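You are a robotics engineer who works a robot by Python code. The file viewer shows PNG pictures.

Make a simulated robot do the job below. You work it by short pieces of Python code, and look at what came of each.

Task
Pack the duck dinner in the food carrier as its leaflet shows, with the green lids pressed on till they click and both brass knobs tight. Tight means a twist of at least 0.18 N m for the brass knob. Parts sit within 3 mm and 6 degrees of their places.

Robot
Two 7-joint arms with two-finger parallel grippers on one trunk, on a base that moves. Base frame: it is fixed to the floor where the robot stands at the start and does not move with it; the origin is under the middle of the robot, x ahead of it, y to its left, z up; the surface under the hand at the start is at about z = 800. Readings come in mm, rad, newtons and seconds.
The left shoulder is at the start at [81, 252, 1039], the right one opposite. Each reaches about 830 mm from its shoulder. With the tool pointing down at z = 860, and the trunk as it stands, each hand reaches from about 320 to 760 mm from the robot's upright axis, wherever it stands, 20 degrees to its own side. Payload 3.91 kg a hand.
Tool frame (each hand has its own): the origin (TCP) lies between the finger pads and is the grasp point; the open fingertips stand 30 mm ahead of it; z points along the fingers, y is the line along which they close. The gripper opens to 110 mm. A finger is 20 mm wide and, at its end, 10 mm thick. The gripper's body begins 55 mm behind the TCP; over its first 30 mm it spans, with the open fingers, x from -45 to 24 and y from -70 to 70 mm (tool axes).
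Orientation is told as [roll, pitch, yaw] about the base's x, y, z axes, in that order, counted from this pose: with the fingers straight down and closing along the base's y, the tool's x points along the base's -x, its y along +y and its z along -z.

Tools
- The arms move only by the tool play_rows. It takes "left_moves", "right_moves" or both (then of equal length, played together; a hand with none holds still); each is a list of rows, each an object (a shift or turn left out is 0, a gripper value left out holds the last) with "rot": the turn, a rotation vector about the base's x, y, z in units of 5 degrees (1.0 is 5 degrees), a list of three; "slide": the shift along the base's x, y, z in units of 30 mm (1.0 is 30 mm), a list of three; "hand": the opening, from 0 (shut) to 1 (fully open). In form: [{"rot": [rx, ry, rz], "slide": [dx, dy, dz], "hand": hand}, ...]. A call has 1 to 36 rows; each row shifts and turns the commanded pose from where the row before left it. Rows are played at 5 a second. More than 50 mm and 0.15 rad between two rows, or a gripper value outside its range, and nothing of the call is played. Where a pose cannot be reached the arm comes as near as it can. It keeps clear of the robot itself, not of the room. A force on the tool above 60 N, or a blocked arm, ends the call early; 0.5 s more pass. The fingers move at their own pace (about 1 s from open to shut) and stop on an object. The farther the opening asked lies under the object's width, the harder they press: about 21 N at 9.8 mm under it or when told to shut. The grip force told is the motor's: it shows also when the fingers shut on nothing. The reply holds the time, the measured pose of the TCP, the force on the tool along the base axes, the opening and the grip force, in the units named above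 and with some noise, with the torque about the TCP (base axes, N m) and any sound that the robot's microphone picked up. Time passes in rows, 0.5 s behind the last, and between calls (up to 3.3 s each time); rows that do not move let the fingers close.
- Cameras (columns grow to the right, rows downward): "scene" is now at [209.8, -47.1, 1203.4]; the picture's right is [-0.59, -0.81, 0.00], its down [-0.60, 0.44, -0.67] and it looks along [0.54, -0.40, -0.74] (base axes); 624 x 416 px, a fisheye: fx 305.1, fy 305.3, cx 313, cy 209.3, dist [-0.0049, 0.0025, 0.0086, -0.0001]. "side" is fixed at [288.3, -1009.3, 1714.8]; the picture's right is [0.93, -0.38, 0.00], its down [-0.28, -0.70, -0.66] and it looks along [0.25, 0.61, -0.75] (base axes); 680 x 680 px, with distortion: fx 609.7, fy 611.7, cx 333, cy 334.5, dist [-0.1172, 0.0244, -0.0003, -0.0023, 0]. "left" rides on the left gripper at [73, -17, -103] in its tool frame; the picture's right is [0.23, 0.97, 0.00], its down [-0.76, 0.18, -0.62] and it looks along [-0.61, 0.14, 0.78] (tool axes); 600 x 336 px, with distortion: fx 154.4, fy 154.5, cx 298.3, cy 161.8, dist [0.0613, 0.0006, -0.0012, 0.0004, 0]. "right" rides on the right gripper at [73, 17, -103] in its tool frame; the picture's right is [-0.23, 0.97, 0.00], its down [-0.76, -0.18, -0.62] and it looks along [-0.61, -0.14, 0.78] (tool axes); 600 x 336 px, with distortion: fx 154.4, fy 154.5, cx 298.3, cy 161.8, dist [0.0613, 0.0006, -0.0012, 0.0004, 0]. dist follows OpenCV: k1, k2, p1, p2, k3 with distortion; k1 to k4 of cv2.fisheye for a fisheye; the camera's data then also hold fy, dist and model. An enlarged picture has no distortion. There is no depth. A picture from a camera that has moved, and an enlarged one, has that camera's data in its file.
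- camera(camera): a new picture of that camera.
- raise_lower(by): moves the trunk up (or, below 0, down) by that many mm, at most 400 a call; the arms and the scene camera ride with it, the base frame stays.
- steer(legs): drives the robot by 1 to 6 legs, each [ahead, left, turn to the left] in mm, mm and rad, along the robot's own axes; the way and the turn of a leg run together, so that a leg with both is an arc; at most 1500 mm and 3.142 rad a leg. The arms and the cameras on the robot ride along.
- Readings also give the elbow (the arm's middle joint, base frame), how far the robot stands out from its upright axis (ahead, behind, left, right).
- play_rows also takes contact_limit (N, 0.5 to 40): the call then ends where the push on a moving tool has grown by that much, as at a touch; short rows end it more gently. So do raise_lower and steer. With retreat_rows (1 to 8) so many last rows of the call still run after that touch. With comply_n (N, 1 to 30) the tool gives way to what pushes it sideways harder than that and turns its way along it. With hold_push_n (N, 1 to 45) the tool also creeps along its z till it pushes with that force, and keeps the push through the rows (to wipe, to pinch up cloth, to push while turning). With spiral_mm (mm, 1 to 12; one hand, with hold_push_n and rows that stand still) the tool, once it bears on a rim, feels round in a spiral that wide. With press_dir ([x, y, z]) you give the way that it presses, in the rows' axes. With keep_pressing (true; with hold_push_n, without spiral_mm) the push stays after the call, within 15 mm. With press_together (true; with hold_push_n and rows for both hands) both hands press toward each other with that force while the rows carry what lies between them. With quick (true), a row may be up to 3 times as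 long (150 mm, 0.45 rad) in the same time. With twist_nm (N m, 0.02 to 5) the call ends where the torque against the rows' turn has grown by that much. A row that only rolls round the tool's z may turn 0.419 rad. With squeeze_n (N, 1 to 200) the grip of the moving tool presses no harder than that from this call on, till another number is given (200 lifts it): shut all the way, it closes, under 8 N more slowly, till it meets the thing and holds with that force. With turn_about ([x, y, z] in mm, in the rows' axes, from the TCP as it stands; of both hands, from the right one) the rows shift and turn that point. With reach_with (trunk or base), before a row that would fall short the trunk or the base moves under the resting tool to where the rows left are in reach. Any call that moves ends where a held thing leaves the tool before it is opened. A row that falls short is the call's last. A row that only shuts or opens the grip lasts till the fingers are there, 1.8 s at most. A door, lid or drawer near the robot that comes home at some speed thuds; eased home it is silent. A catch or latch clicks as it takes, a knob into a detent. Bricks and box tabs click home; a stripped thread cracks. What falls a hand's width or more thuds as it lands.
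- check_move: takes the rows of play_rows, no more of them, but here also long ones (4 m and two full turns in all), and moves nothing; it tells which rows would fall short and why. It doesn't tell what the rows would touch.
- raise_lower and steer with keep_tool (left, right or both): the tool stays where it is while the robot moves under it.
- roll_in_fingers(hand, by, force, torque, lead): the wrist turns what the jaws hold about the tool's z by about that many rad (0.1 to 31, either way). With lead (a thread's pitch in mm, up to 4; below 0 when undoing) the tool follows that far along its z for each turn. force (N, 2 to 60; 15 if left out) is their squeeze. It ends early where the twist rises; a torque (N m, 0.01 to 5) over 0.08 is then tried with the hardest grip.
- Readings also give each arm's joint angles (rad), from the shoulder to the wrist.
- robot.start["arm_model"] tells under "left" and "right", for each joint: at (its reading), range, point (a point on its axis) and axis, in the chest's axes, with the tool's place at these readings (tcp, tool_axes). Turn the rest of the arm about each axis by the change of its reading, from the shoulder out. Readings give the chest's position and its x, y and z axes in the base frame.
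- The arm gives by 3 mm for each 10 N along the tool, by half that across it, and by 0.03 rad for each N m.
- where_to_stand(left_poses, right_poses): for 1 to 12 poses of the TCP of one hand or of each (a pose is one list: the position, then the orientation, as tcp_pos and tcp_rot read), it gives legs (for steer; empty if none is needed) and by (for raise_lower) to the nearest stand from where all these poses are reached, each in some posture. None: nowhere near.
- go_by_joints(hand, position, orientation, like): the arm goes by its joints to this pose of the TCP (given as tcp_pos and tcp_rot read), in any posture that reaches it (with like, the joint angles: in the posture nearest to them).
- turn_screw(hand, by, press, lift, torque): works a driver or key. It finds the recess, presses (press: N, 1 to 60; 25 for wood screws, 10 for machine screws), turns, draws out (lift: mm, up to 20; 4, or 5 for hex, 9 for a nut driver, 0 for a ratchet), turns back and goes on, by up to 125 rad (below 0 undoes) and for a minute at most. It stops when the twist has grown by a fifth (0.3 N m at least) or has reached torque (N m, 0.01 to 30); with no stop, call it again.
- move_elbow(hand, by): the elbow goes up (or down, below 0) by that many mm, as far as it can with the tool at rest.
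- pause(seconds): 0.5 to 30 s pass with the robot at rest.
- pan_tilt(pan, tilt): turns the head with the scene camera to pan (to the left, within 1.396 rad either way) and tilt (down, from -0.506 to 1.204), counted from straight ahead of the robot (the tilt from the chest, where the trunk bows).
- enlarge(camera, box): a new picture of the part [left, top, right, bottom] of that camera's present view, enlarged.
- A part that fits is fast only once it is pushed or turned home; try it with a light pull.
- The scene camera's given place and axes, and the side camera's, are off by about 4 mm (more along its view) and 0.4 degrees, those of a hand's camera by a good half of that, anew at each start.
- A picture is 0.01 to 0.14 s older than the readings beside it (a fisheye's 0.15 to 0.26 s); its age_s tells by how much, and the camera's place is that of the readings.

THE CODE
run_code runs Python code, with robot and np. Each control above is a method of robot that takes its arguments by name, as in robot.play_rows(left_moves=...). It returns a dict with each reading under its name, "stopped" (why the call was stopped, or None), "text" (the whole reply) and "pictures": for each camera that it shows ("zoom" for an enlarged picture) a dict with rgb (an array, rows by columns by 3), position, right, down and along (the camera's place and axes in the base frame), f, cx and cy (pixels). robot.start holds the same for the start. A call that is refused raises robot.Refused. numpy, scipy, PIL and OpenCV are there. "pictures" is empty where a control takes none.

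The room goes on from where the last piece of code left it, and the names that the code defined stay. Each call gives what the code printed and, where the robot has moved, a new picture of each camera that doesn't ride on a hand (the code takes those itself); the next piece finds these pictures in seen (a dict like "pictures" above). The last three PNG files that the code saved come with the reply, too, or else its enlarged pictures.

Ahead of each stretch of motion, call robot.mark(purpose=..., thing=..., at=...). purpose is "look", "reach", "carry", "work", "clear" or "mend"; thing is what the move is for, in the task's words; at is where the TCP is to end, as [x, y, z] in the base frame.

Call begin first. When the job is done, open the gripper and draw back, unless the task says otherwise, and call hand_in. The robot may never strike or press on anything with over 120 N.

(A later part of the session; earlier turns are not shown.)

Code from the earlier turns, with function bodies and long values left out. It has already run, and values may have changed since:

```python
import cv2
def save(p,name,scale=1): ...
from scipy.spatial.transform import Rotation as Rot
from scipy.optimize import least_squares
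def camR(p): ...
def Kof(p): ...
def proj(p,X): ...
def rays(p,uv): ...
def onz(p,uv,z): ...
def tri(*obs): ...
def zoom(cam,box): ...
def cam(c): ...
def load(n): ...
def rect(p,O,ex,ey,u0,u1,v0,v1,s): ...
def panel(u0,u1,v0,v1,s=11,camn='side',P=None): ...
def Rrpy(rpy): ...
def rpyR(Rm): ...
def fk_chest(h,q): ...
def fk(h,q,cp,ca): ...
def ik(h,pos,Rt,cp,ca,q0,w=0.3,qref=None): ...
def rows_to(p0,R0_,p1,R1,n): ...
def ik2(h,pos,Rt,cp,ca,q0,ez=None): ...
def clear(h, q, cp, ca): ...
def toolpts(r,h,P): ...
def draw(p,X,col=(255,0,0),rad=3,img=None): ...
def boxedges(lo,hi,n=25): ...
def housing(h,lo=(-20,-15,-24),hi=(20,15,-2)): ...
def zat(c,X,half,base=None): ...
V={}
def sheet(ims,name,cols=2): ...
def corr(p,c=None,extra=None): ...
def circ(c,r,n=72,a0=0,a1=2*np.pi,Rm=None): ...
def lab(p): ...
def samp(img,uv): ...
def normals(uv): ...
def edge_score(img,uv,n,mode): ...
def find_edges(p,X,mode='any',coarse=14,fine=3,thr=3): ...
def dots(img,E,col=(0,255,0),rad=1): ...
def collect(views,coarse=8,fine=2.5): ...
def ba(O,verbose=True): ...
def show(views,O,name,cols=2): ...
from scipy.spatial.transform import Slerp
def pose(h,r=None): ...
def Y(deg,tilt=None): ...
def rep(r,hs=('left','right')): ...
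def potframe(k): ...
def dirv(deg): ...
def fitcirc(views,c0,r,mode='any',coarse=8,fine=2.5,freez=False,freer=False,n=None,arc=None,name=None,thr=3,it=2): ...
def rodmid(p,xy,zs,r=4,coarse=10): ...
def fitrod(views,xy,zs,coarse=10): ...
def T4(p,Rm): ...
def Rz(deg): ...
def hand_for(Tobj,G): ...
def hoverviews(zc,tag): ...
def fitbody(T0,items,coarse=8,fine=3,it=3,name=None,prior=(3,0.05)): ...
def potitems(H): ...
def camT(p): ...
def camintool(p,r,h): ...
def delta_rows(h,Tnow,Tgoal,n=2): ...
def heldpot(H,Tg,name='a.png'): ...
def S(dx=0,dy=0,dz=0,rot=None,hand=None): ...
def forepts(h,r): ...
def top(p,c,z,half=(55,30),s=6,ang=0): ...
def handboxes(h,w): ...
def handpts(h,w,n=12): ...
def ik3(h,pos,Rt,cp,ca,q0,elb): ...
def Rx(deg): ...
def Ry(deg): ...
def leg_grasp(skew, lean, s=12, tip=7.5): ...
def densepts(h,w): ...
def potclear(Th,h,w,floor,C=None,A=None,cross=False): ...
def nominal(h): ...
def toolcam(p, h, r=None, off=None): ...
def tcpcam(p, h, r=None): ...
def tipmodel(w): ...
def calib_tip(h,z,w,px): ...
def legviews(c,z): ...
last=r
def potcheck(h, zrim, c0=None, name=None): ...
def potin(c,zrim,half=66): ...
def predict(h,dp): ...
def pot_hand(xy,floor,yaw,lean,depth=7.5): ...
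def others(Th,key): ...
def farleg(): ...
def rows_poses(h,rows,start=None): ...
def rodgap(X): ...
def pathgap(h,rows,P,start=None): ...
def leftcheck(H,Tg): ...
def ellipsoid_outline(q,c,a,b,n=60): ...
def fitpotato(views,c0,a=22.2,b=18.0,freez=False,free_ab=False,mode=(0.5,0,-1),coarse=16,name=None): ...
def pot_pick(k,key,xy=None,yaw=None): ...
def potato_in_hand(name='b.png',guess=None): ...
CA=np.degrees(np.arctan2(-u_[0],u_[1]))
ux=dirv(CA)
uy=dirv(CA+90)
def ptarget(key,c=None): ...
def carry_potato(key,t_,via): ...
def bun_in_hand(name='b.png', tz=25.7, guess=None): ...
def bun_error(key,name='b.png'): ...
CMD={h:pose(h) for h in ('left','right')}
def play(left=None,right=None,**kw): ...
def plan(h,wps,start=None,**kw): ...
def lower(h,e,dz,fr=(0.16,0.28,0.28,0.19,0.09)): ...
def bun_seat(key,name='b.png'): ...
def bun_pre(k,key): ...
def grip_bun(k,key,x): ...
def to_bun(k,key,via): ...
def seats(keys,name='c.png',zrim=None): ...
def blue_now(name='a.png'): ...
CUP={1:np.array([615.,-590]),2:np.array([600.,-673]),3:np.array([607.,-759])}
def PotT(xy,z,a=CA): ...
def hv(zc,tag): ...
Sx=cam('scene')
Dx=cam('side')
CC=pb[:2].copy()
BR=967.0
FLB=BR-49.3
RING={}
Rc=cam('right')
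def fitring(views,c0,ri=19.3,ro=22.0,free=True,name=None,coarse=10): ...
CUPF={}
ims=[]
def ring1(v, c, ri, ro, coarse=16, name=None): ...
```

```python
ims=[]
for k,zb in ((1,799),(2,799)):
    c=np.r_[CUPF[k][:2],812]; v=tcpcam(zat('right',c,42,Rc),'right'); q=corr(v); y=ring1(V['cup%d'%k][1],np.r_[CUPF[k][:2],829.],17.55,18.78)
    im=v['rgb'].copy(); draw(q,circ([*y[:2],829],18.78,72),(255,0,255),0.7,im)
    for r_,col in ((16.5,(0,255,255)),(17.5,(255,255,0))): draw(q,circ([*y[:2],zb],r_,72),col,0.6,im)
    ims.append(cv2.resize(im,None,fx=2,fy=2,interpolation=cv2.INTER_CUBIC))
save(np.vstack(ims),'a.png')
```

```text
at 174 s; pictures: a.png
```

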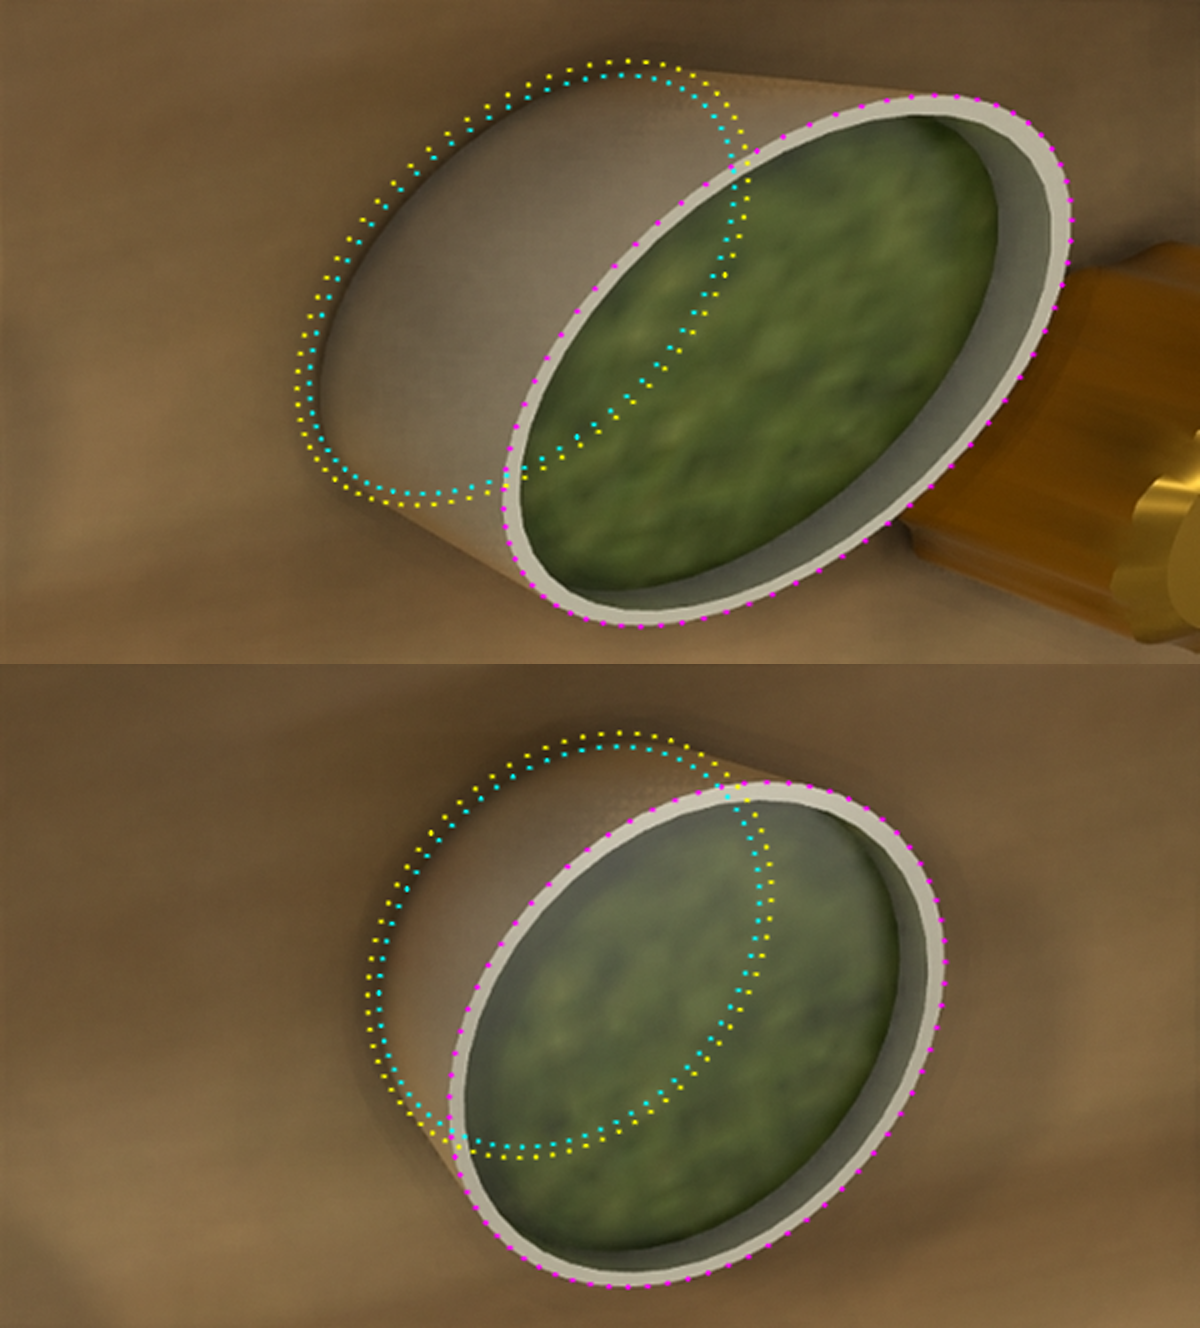

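```python
q=tcpcam(Rc,'right')
for uv in ((218,100),(212,130),(195,155),(216,80),(208,40)):
    print(uv,[np.ravel(onz(q,np.array([uv],float),z)).round() for z in (850,865)])
```

```text
(218, 100) [array([ 560., -828.,  850.]), array([ 558., -820.,  865.])]
(212, 130) [array([ 587., -853.,  850.]), array([ 582., -843.,  865.])]
(195, 155) [array([ 612., -894.,  850.]), array([ 605., -880.,  865.])]
(216, 80) [array([ 544., -819.,  850.]), array([ 543., -812.,  865.])]
(208, 40) [array([ 519., -808.,  850.]), array([ 520., -802.,  865.])]
at 174 s; pictures: none, as the robot has not moved
```

```python
R0=Y(CA)
def cup_in_hand(tz=16.0,name='b.png'):
    Rg=cam('right'); p,Rm=pose('right'); z=zat('right',p+Rm[:,2]*tz,60,Rg); q=toolcam(z,'right')
    x=np.array([0,0,tz]); 
    for it in range(3):
        E=[find_edges(q,circ(x,r_,72),m,(20 if it==0 else 0),3,2) for r_,m in ((17.55,'dark_in'),(18.75,'bright_in'))]
        D=[rays(q,e_) for e_ in E]; o=q['position']
        s=least_squares(lambda y:np.concatenate([np.linalg.norm((o+d_*((y[2]-o[2])/d_[:,2])[:,None])[:,:2]-y[:2],axis=1)-r_ for d_,r_ in zip(D,(17.55,18.75))]),x,loss='cauchy',f_scale=0.2); x=s.x
    im=q['rgb'].copy(); draw(q,circ(x,18.75,72),(255,0,255),0.7,im); dots(im,np.vstack(E),(0,255,0),0.8); save(im,name,1.5)
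    print('cup rim in tool',x,'res',round(float(np.median(np.abs(s.fun))),2),len(s.fun)); return x
g=np.array([607.1,-756.7,845.5])
robot.mark(purpose='reach',thing='sauce cup',at=g.tolist())
r=play(right=plan('right',[(g,R0)],v=25))
if not r['stopped']: r=play(right=[S(hand=0.0),S()],squeeze_n=8)
t_=cup_in_hand()
```

```text
t=175.2 stopped=None
 right: pos [606.3, -754.4, 845.7] rpy° [ 0.06 -0.23 -2.01] F [0.3, 0.4, -0.1] M [0.01, -0.02, -0.01] w 55.4 g 0.0 elbow [327.9, -775.5, 1166.9] q [1.847, 0.883, -2.007, 1.098, 1.766, -1.108, 0.216]
 right joints allow a turn about the tool's z of: [2.793, -3.142]
t=176.7 stopped=None
 right: pos [606.3, -753.7, 845.8] rpy° [ 0.06 -0.23 -2.01] F [0.0, -0.6, 0.5] M [0.02, 0.01, -0.01] w 36.8 g 7.9 elbow [327.7, -777.9, 1166.3] q [1.848, 0.883, -2.007, 1.1, 1.766, -1.11, 0.218]
 left_mean force: [0.05, -0.08, 0.26]
 right_mean force: [-0.03, -0.08, -0.02]
 right joints allow a turn about the tool's z of: [2.793, -3.142]
cup rim in tool [-0.41  0.14 17.98] res 0.04 121
at 177 s; pictures: scene, side, b.png
```

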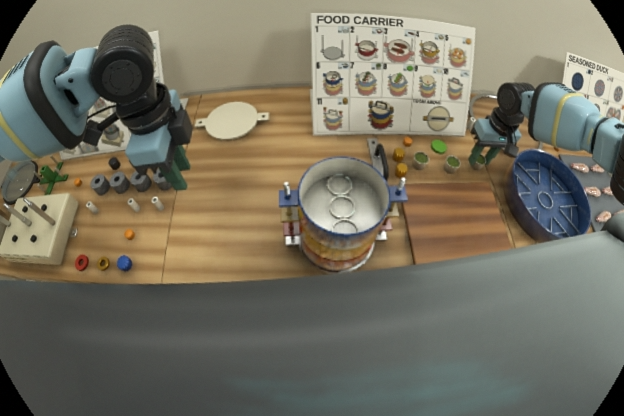

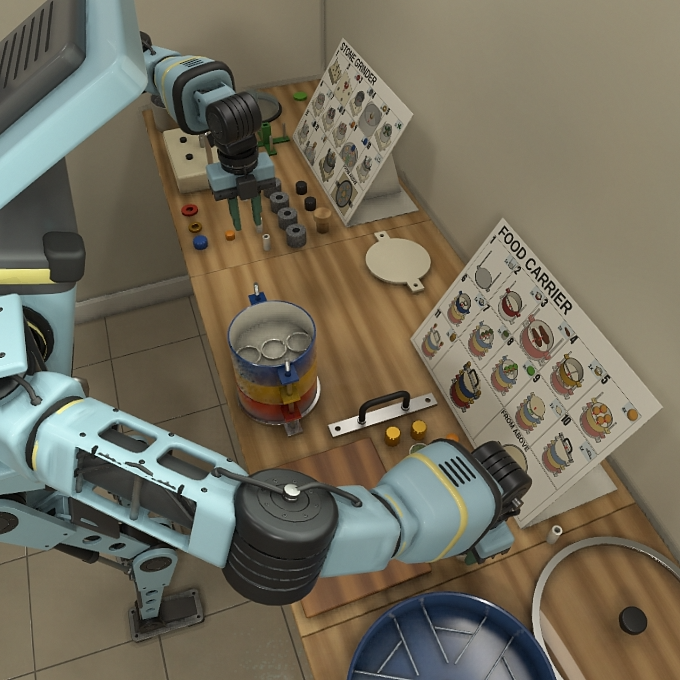

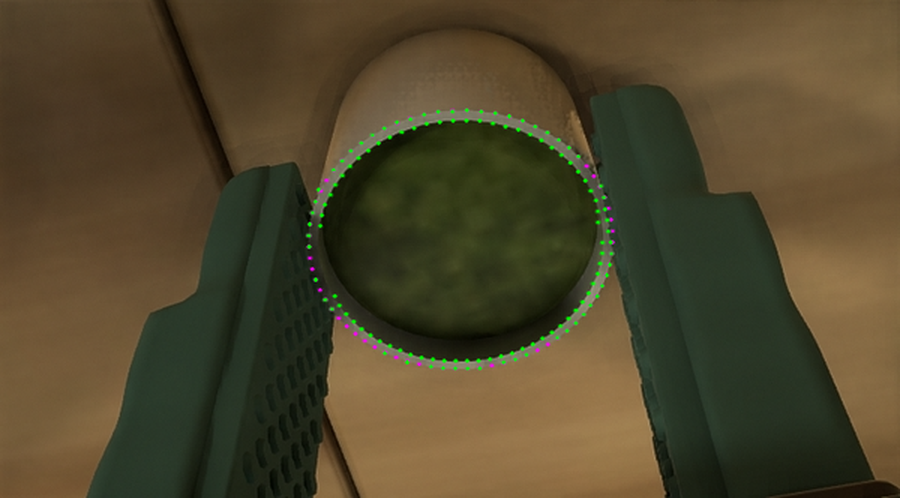

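```python
CUPH=28.6; RT=925.3
def carry_cup(key,t_,via,zc=1036):
    p,Rm=CMD['right']; pf=np.r_[RING[key][:2],RT+6+CUPH]-R0@t_
    rows=plan('right',[(p+[0,0,55],Rm),([*via,zc],R0),([pf[0]+6,pf[1]-12,zc+2],R0),([pf[0],pf[1],zc-16],R0),(pf,R0)],v=32,w=0.1,blend=22)
    P=np.vstack(list(densepts('right',38).values())+[circ(t_+[0,0,z],r_,24) for z,r_ in ((0,19),(CUPH,17))])
    Ts=rows_poses('right',rows,CMD['right']); cb=np.array([T[:3,:3]@(t_+[0,0,CUPH])+T[:3,3] for T in Ts]); d=np.linalg.norm(cb[:,:2]-CC,axis=1)
    print(pf,len(rows),robot.check_move(right_moves=rows)['text'],pathgap('right',rows,P,CMD['right']),'cup over rim',cb[(d>49.5)&(d<92),2].min()-BR)
    return rows,pf
def cup_error(key,name='b.png'):
    t_=cup_in_hand(name=name); p,Rm=pose('right'); c=p+Rm@(t_+[0,0,CUPH]); 
    pc=potcheck('right',BR); tgt=RING[key][:2]-CC+pc[:2]; e=tgt-c[:2]; h_=c[2]-(pc[2]-(BR-RT))
    print('shift needed',e,'bottom over ring top',round(h_,1)); return e,h_
rows,pf=carry_cup('F',t_,[560,-500])
robot.mark(purpose='carry',thing='sauce cup',at=(pf-[0,0,13]).round(1).tolist())
r=play(right=rows)
e,h_=cup_error('F')
save(cam('right'),'a.png',2)
```

```text
[ 487.65 -364.11  977.88] 19 every row is in reach [273. 272. 259. 233. 209. 187. 167. 150. 138. 130. 118. 103.  82.  66.  58.  54.  56.  57.  47.] cup over rim 12.85422634447741
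t=180.9 stopped=None
 right: pos [489.8, -360.1, 977.8] rpy° [ 0.06 -0.17 -2.12] F [0.0, -0.2, -0.7] M [0.0, 0.06, 0.0] w 36.8 g 7.6 elbow [405.4, -642.3, 1265.2] q [2.171, 0.408, -1.957, 1.861, 1.716, -1.236, 1.422]
 right joints allow a turn about the tool's z of: [1.571, -4.363]
cup rim in tool [-0.37  0.15 17.89] res 0.04 125
pot seen by right [ 443.71 -361.08  967.2    69.1 ] res 0.04 offset [0.24 1.14]
shift needed [-2.01 -2.93] bottom over ring top 5.8
at 181 s; pictures: scene, side, b.png, a.png
```

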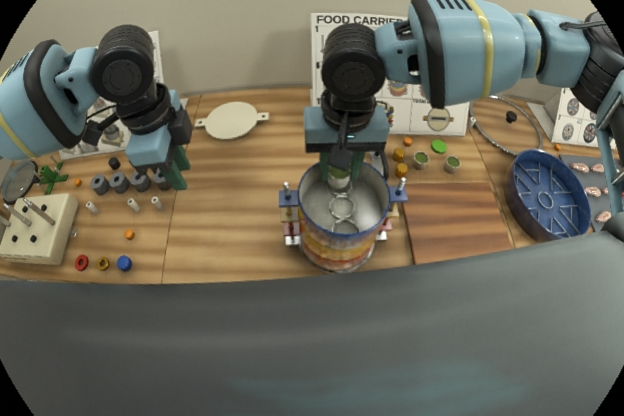

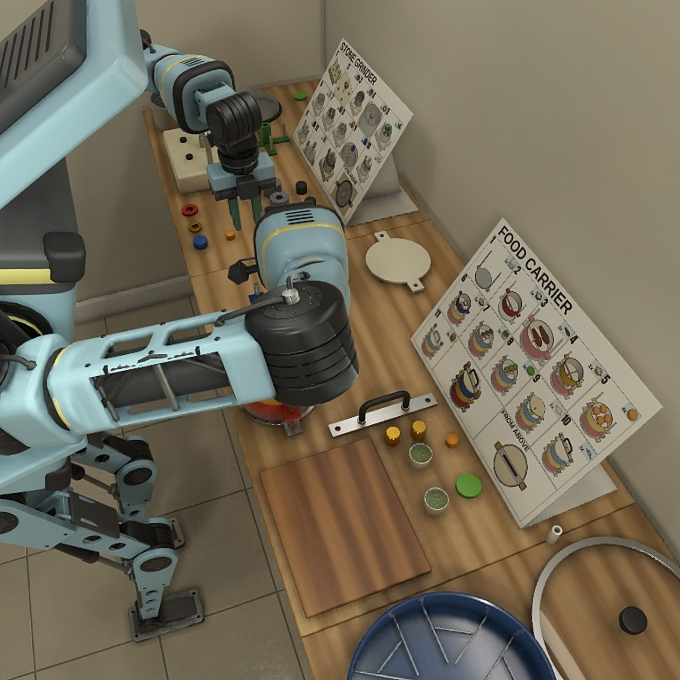

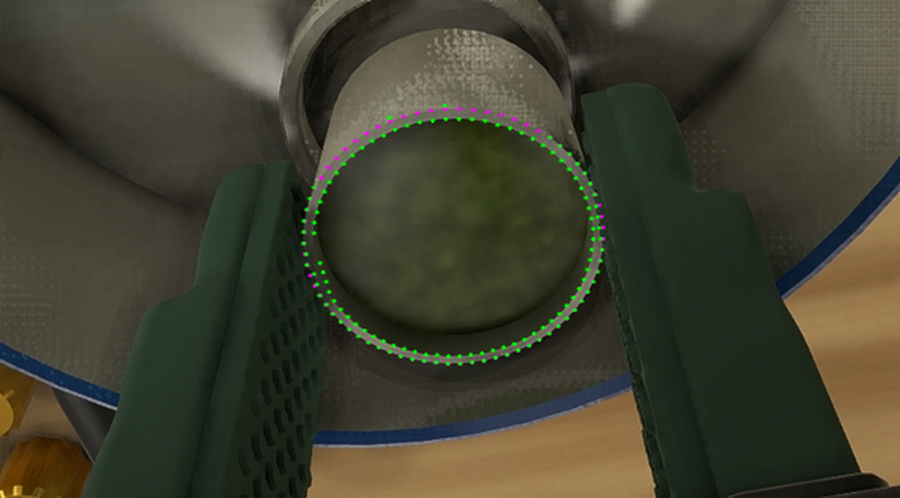

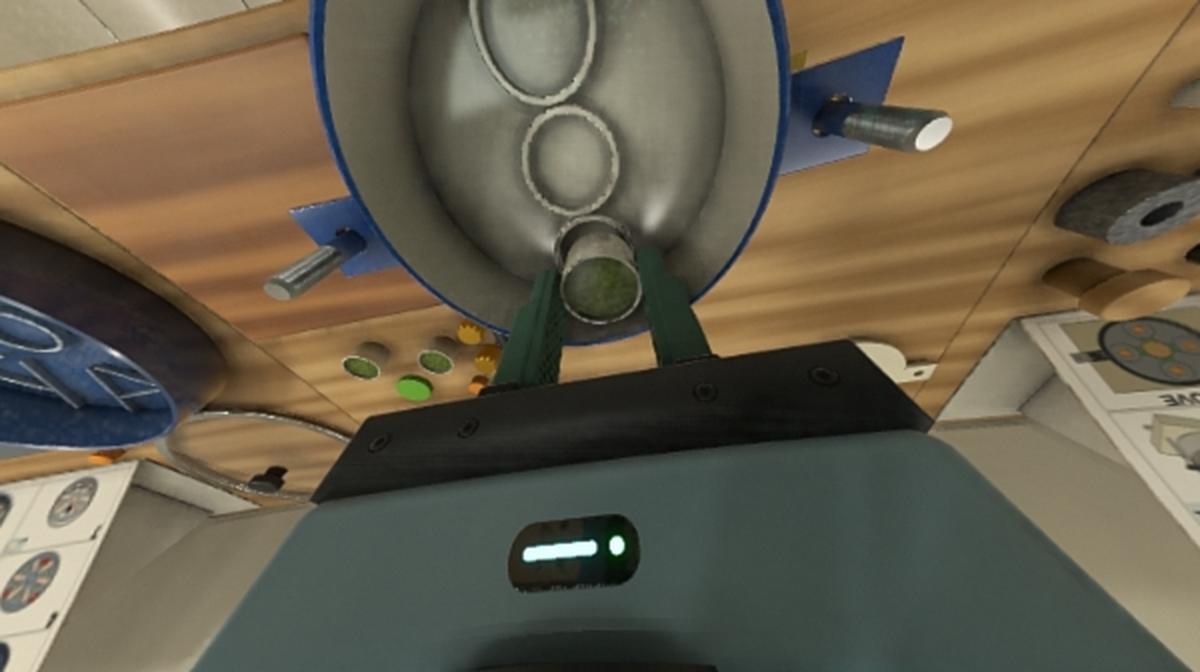

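```python
r=play(right=[S(-1.3,-1.9,-0.5),S(-0.7,-1.0,-2),S(dz=-3),S(dz=-3),S(dz=-2.5),S(dz=-1.6),S(dz=-1.0)],contact_limit=3.2)
e,h_=cup_error('F')
```

```text
t=182.4 stopped=stopped in row 5 (right hand): the force on the tool changed by as much as was asked; the commanded pose now lies on the row's line, as far along as the tool got
 right: pos [484.8, -365.9, 972.7] rpy° [ 0.29 -0.23 -2.01] F [0.2, 0.3, 0.2] M [0.0, -0.01, 0.03] w 36.8 g 7.7 elbow [406.3, -647.5, 1257.6] q [2.164, 0.422, -1.962, 1.88, 1.7, -1.23, 1.429]
 right joints allow a turn about the tool's z of: [1.571, -4.363]
 stopped in row 5 (right hand): the force on the tool changed by as much as was asked; the commanded pose now lies on the row's line, as far along as the tool got
cup rim in tool [-0.53 -0.   17.56] res 0.14 126
pot seen by right [ 442.04 -362.15  967.01   69.1 ] res 0.03 offset [-1.42  0.07]
shift needed [1.12 1.78] bottom over ring top 1.2
at 182 s; pictures: scene, side, b.png
```

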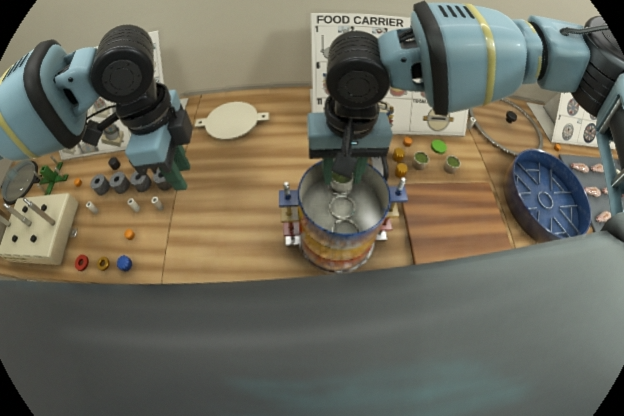

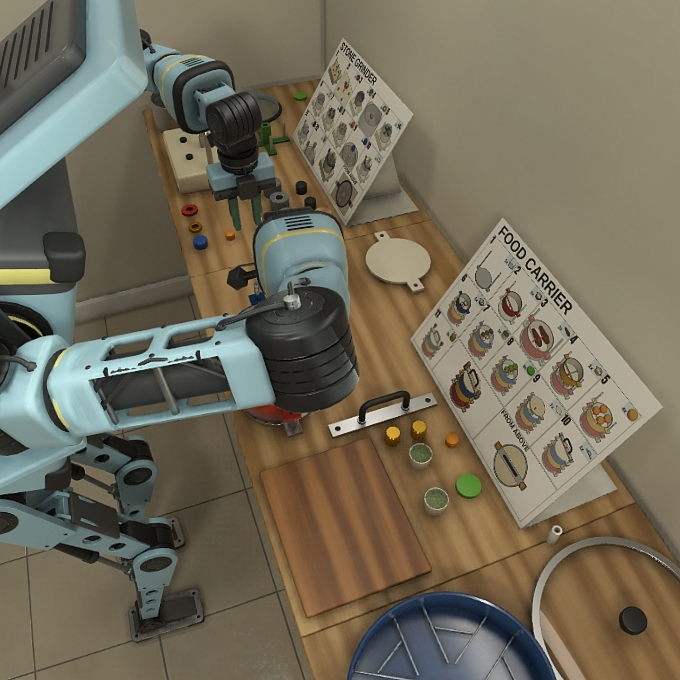

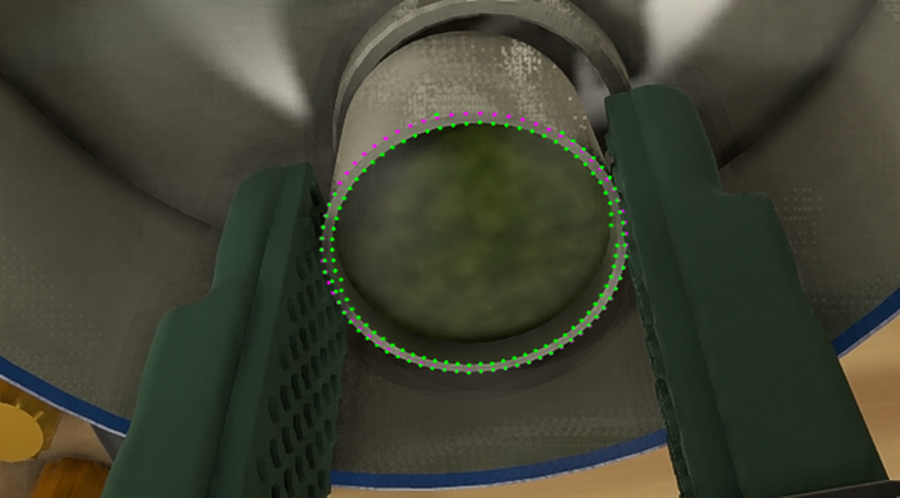

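```python
r=play(right=[S(0.9,1.5,0.3),S(0.4,0.7,-0.8),S(dz=-2),S(dz=-2.5),S(dz=-2),S(dz=-1.2),S(dz=-0.8)],contact_limit=3.2)
e,h_=cup_error('F')
```

```text
t=183.9 stopped=None
 right: pos [486.9, -364.4, 966.0] rpy° [ 0.06 -0.4  -2.06] F [0.0, -0.3, 2.0] M [0.03, -0.01, 0.0] w 36.8 g 7.6 elbow [405.0, -645.3, 1257.8] q [2.15, 0.417, -1.967, 1.873, 1.686, -1.222, 1.431]
 right joints allow a turn about the tool's z of: [1.571, -4.363]
cup rim in tool [-0.44 -0.02 17.43] res 0.12 123
pot seen by right [ 443.24 -361.91  966.93   69.1 ] res 0.03 offset [-0.22  0.31]
shift needed [0.19 0.72] bottom over ring top -5.3
at 184 s; pictures: scene, side, b.png
```

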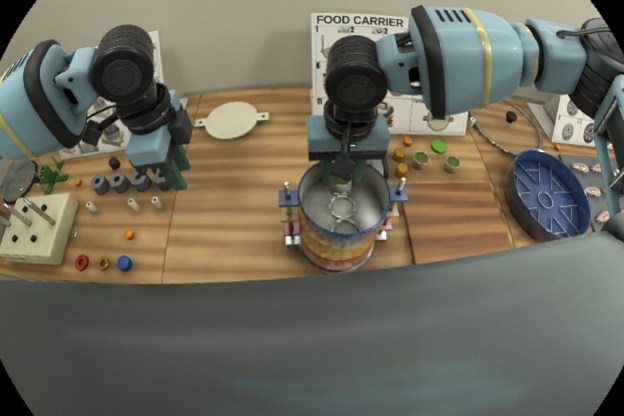

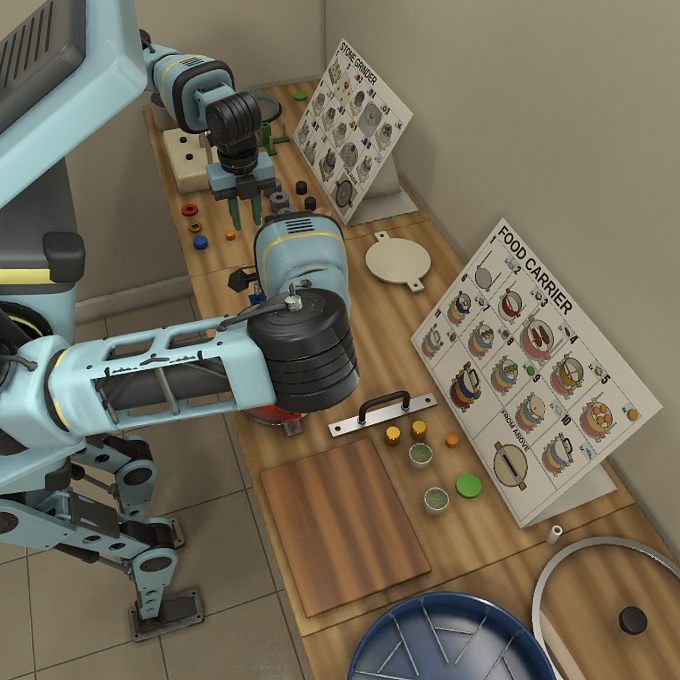

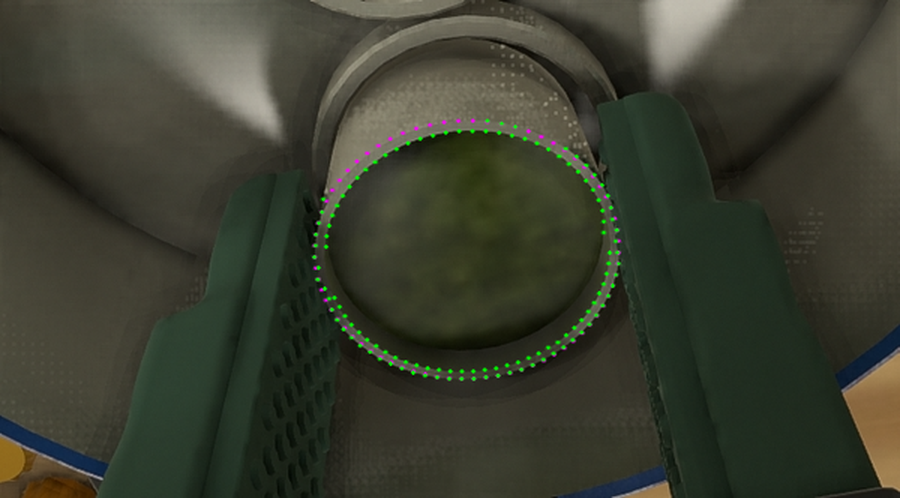

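```python
def to_next(xy,z,Rn,hand,hand0=46/110,via=(560,-500),zc=1022):
    p,Rm=CMD['right']; sl=Slerp([0,1],Rot.from_matrix([Rm,Rn]))
    rows=plan('right',[([p[0],p[1],zc],Rm,hand0),([*via,zc+6],sl(0.5).as_matrix(),hand),([*xy,z+45],Rn,hand),([*xy,z],Rn,hand)],v=38,w=0.12,blend=20,hand0=hand0)
    P=np.vstack(list(densepts('right',hand*110).values())); Ts=rows_poses('right',rows,CMD['right'])
    X=np.vstack([P@T[:3,:3].T+T[:3,3] for T in Ts]); d=np.linalg.norm(X[:,:2]-CC,axis=1)
    print(len(rows),robot.check_move(right_moves=rows)['text'],pathgap('right',rows,P,CMD['right']),'over rim',X[(d>68)&(d<72),2].min()-BR)
    return rows
def cup_pre(k):
    Rg=cam('right'); v=tcpcam(zat('right',np.r_[CUPF[k][:2],829],35,Rg),'right'); y=ring1(v,np.r_[CUPF[k][:2],828.6],17.55,18.78,coarse=24); print('hand sees cup',y,ring1.med,'vs',CUPF[k][:2]); return y[:2]
robot.mark(purpose='clear',thing='sauce cup',at=[487,-364,1022])
r=play(right=[S(0.1,0.3,0.4,hand=46/110),S()])
t_=cup_in_hand()
rows=to_next(CUPF[2][:2],897,R0,52/110)
```

```text
t=184.7 stopped=None
 right: pos [487.1, -363.2, 964.6] rpy° [ 0.06 -0.4  -2.06] F [-0.7, 0.1, 0.0] M [-0.02, 0.01, 0.02] w 45.7 g 0.0 elbow [404.8, -642.0, 1255.9] q [2.147, 0.415, -1.967, 1.871, 1.684, -1.22, 1.433]
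 right joints allow a turn about the tool's z of: [1.571, -4.363]
cup rim in tool [-0.13 -0.84 16.61] res 0.04 130
14 every row is in reach [ 40.  51.  50.  50.  64.  85.  99. 116. 128. 138. 157. 177. 191. 190.] over rim 15.930531624005198
at 185 s; pictures: scene, side, b.png
```

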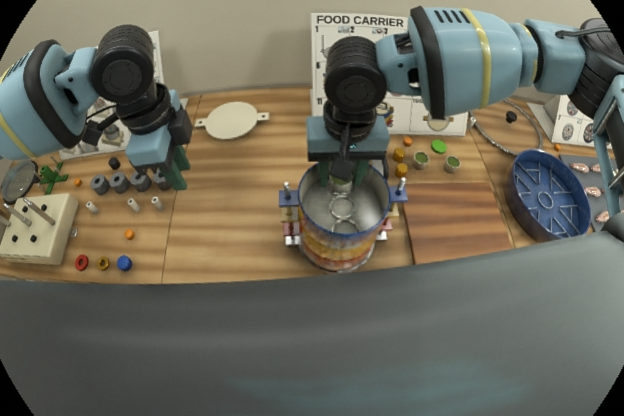

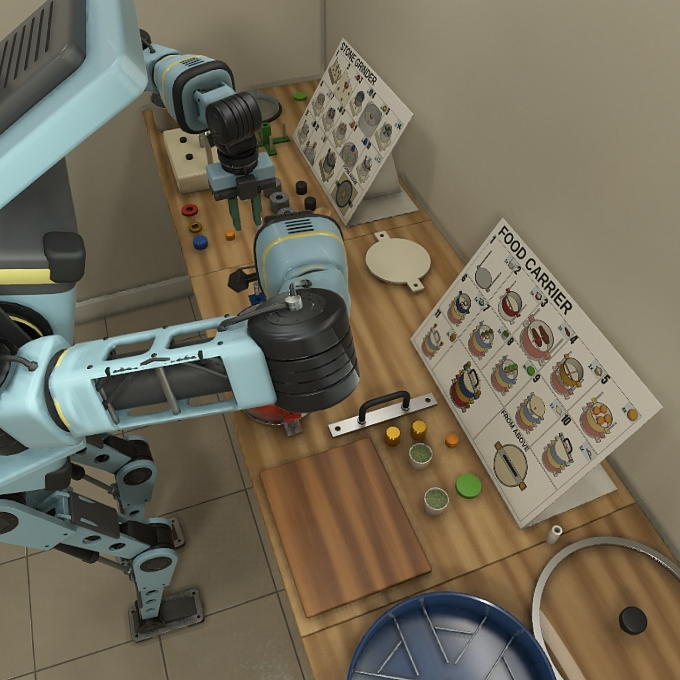

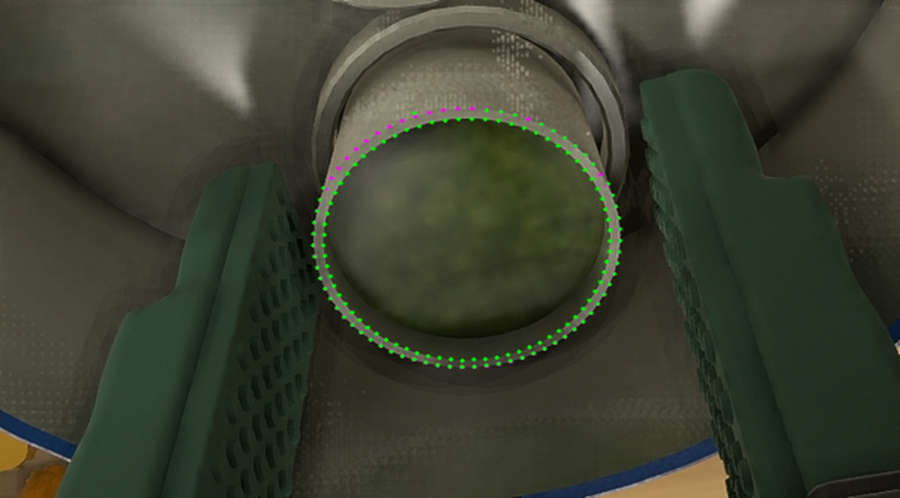

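```python
robot.mark(purpose='reach',thing='sauce cup',at=[*CUPF[2][:2].round(1),845.5])
r=play(right=rows)
xy=cup_pre(2)
def cups_seat(keys,name='a.png',zr=948.0):
    Sx=cam('scene'); Dx=cam('side'); out={}
    pc=fitcirc([zat('scene',[*CC,BR],95,Sx),zat('side',[*CC,BR],75,Dx)],[*CC,BR],69.1,'chroma_out',freez=True); print('pot',pc,fitcirc.med)
    for k in keys:
        c=np.r_[RING[k][:2],zr]; vs=[zat('scene',c,32,Sx),zat('side',c,40,Dx)]
        x=fitring(vs,c,ri=17.6,ro=18.9,coarse=12,name=name); out[k]=x; print(k,x,'off ring',x[:2]-RING[k][:2],fitring.med)
    return out
CS=cups_seat('F')
print('CMD',CMD['right'][0],'measured',pose('right')[0])
```

```text
t=188.0 stopped=None
 right: pos [601.8, -672.3, 896.3] rpy° [-0.17  0.29 -1.83] F [0.1, -0.8, 0.2] M [0.02, -0.01, -0.02] w 53.0 g 0.0 elbow [336.0, -771.5, 1198.1] q [1.988, 0.862, -2.035, 1.354, 1.71, -1.185, 0.489]
 right joints allow a turn about the tool's z of: [2.443, -3.491]
hand sees cup [ 600.13 -669.74   17.59   18.8 ] 0.02 vs [ 601.1  -670.22]
pot [ 443.28 -362.33  966.99   69.1 ] 0.06306104705152649
F [ 488.22 -364.99  946.84   17.77   19.02] off ring [ 0.15 -1.  ] 0.04
CMD [ 601.31 -670.84  896.79] measured [ 601.8 -672.3  896.3]
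at 188 s; pictures: scene, side, a.png
```

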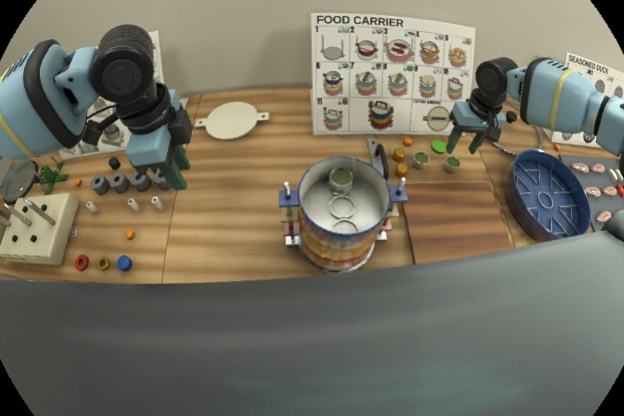

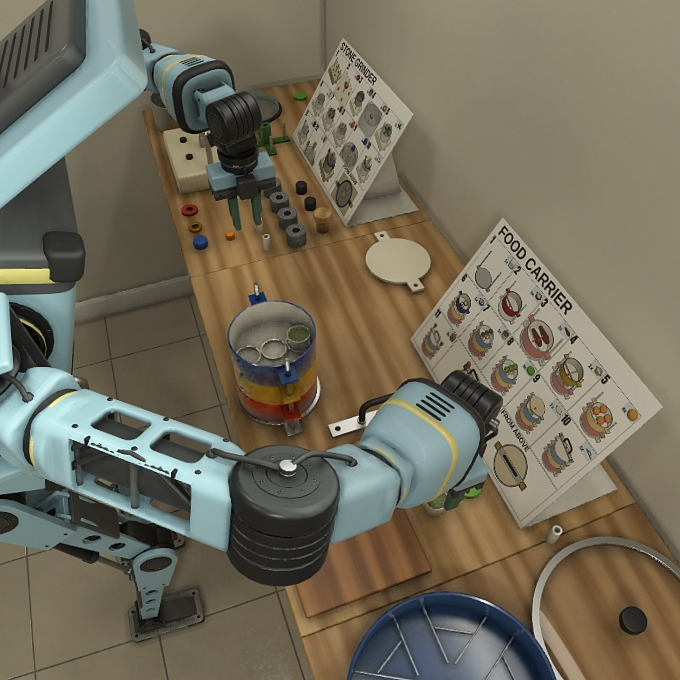

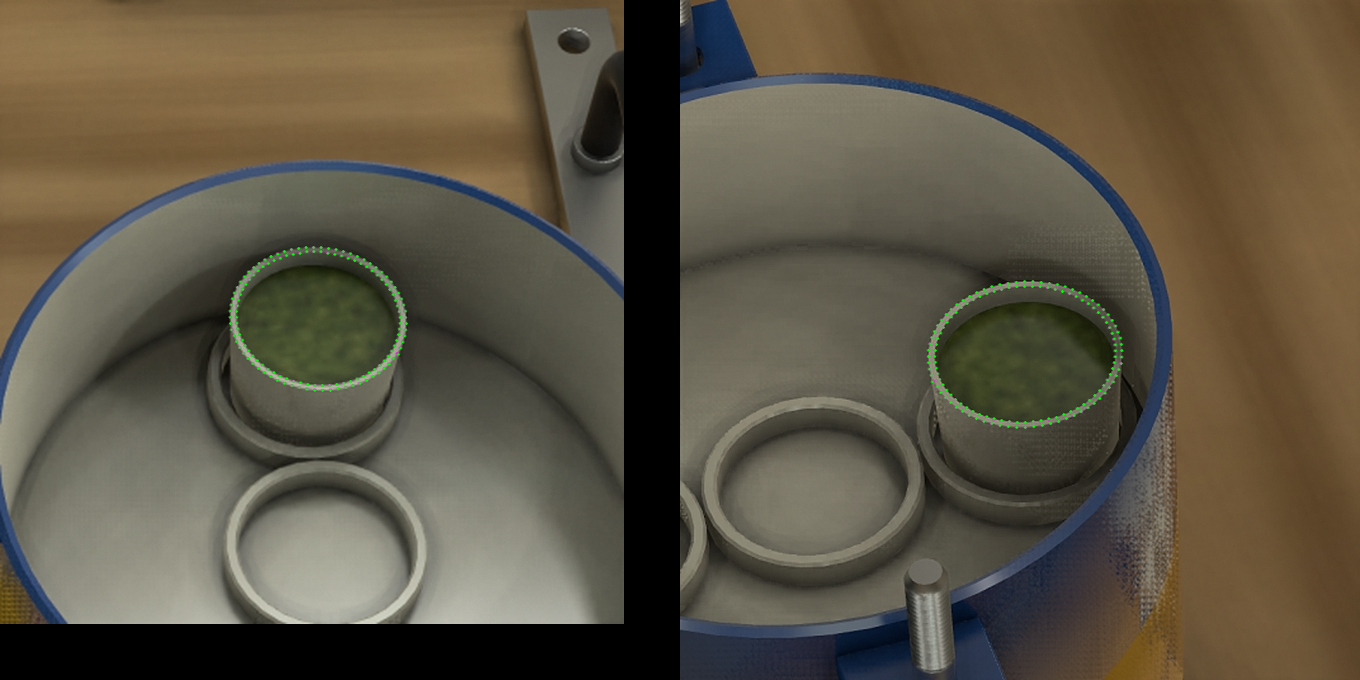

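```python
g=np.r_[0.5*(xy+CUPF[2][:2]),845.5]
r=play(right=plan('right',[(g,R0)],v=25))
if not r['stopped']:
    r=play(right=[S(hand=0.0),S()],squeeze_n=8)
    t_=cup_in_hand()
    if np.linalg.norm(t_[:2])<2.5 and 34<last['right_width']<39:
        rows,pf=carry_cup('M',t_,[545,-470],zc=1040)
```

```text
t=189.2 stopped=None
 right: pos [600.9, -669.5, 846.9] rpy° [-0.29  0.29 -1.95] F [-0.6, 0.1, 1.3] M [0.03, 0.04, -0.01] w 53.0 g 0.0 elbow [338.9, -761.2, 1174.9] q [1.88, 0.826, -2.026, 1.295, 1.682, -1.103, 0.485]
 right joints allow a turn about the tool's z of: [2.618, -3.491]
t=190.7 stopped=None
 right: pos [600.9, -669.4, 846.8] rpy° [-0.29  0.29 -1.95] F [0.1, -1.0, -0.4] M [-0.06, -0.01, 0.03] w 36.8 g 7.7 elbow [338.9, -761.2, 1174.9] q [1.88, 0.826, -2.026, 1.295, 1.682, -1.103, 0.485]
 left_mean force: [-0.13, 0.15, 0.04]
 right_mean force: [-0.1, -0.05, 0.15]
 right joints allow a turn about the tool's z of: [2.618, -3.491]
cup rim in tool [-0.02  0.19 18.02] res 0.04 133
[ 443.45 -362.44  977.92] 18 every row is in reach [189. 189. 178. 157. 138. 124. 114. 111. 106.  93.  76.  54.  40.  30.  31.  43.  47.  43.] cup over rim 27.221936788707012
at 191 s; pictures: scene, side, b.png
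```

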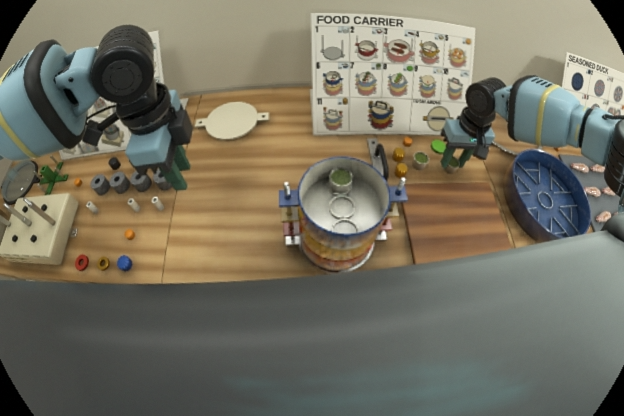

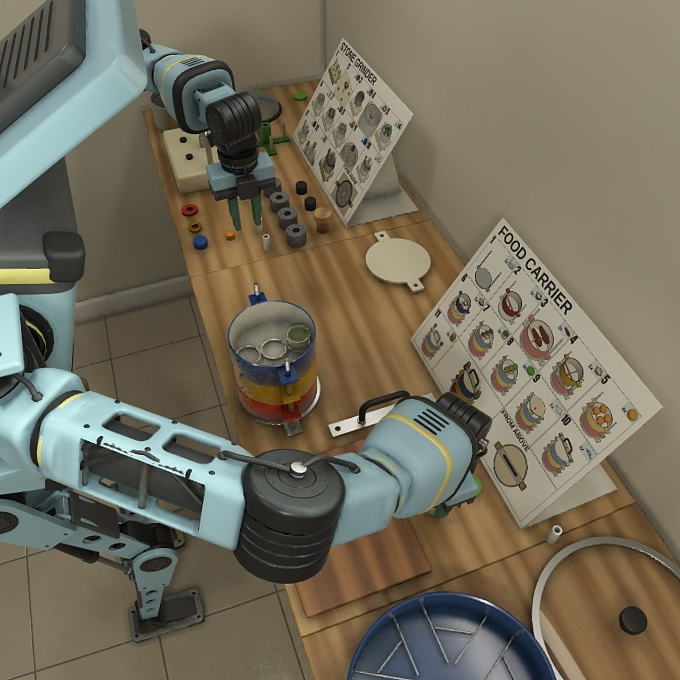

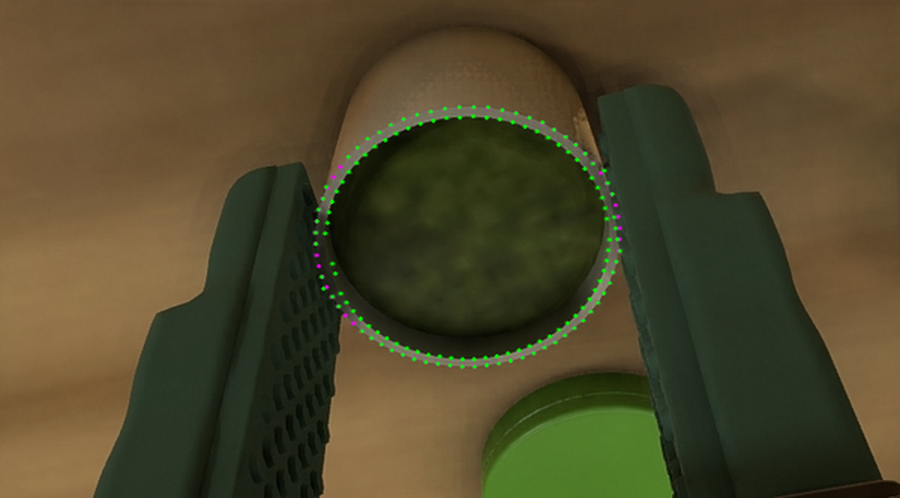

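```python
robot.mark(purpose='carry',thing='sauce cup',at=(pf-[0,0,12]).round(1).tolist())
r=play(right=rows)
e,h_=cup_error('M'); print('CMD',CMD['right'][0],'measured',pose('right')[0],'pf',pf)
```

```text
t=194.8 stopped=None
 right: pos [445.2, -362.2, 977.5] rpy° [ 0.23  0.06 -2.18] F [-0.4, 0.3, -0.5] M [0.01, 0.01, 0.0] w 36.8 g 6.5 elbow [399.8, -649.5, 1269.4] q [2.187, 0.435, -1.962, 2.021, 1.684, -1.218, 1.555]
 right joints allow a turn about the tool's z of: [1.396, -4.538]
cup rim in tool [-0.06  0.19 18.05] res 0.04 132
pot seen by right [ 443.52 -361.98  966.41   69.1 ] res 0.03 offset [0.06 0.24]
shift needed [-1.69 -0.18] bottom over ring top 6.1
CMD [ 443.98 -362.37  977.79] measured [ 445.2 -362.2  977.5] pf [ 443.45 -362.44  977.92]
at 195 s; pictures: scene, side, b.png
```

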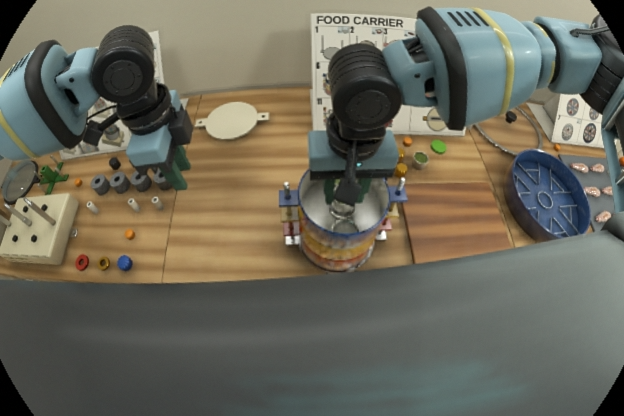

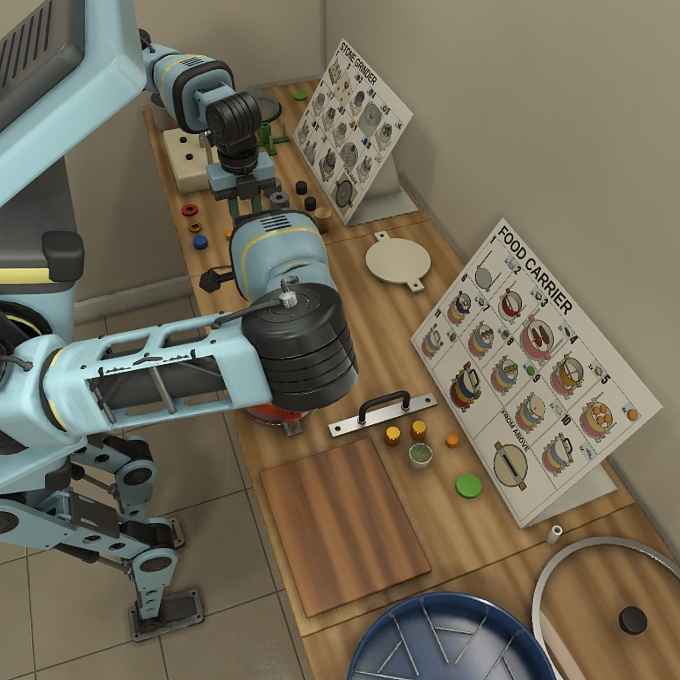

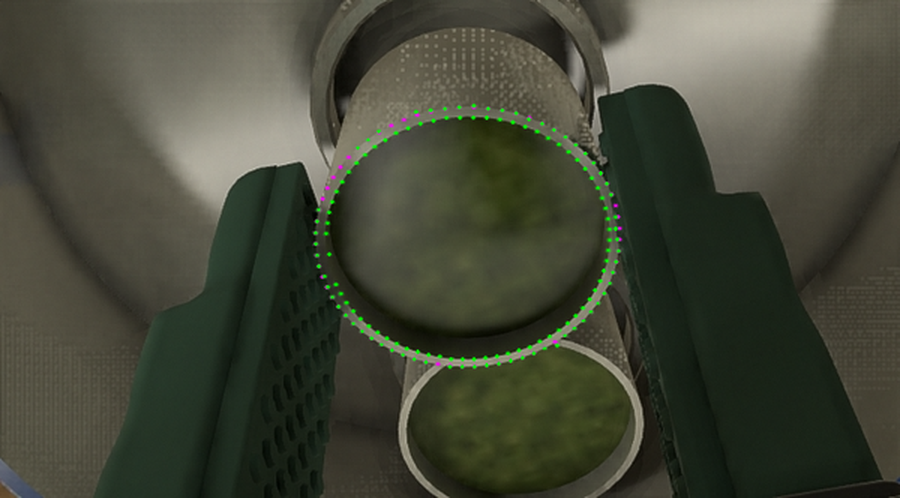

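```python
r=play(right=[S(-0.6,0,-2),S(-0.3,0,-3),S(dz=-3),S(dz=-2.5),S(dz=-1.5),S(dz=-0.8)],contact_limit=3.2)
e,h_=cup_error('M')
```

```text
t=196.1 stopped=stopped in row 4 (right hand): the force on the tool changed by as much as was asked; the commanded pose now lies on the row's line, as far along as the tool got
 right: pos [444.1, -362.1, 973.3] rpy° [ 0.11 -0.06 -2.18] F [0.4, -0.1, 0.1] M [-0.01, 0.0, 0.0] w 36.8 g 6.9 elbow [404.3, -647.7, 1266.0] q [2.178, 0.435, -1.967, 2.021, 1.67, -1.215, 1.559]
 right joints allow a turn about the tool's z of: [1.396, -4.538]
 stopped in row 4 (right hand): the force on the tool changed by as much as was asked; the commanded pose now lies on the row's line, as far along as the tool got
cup rim in tool [-0.62  0.08 17.65] res 0.15 96
pot seen by right [ 442.82 -361.56  967.2    69.1 ] res 0.04 offset [-0.64  0.66]
shift needed [-1.93  0.36] bottom over ring top 1.6
at 196 s; pictures: scene, side, b.png
```

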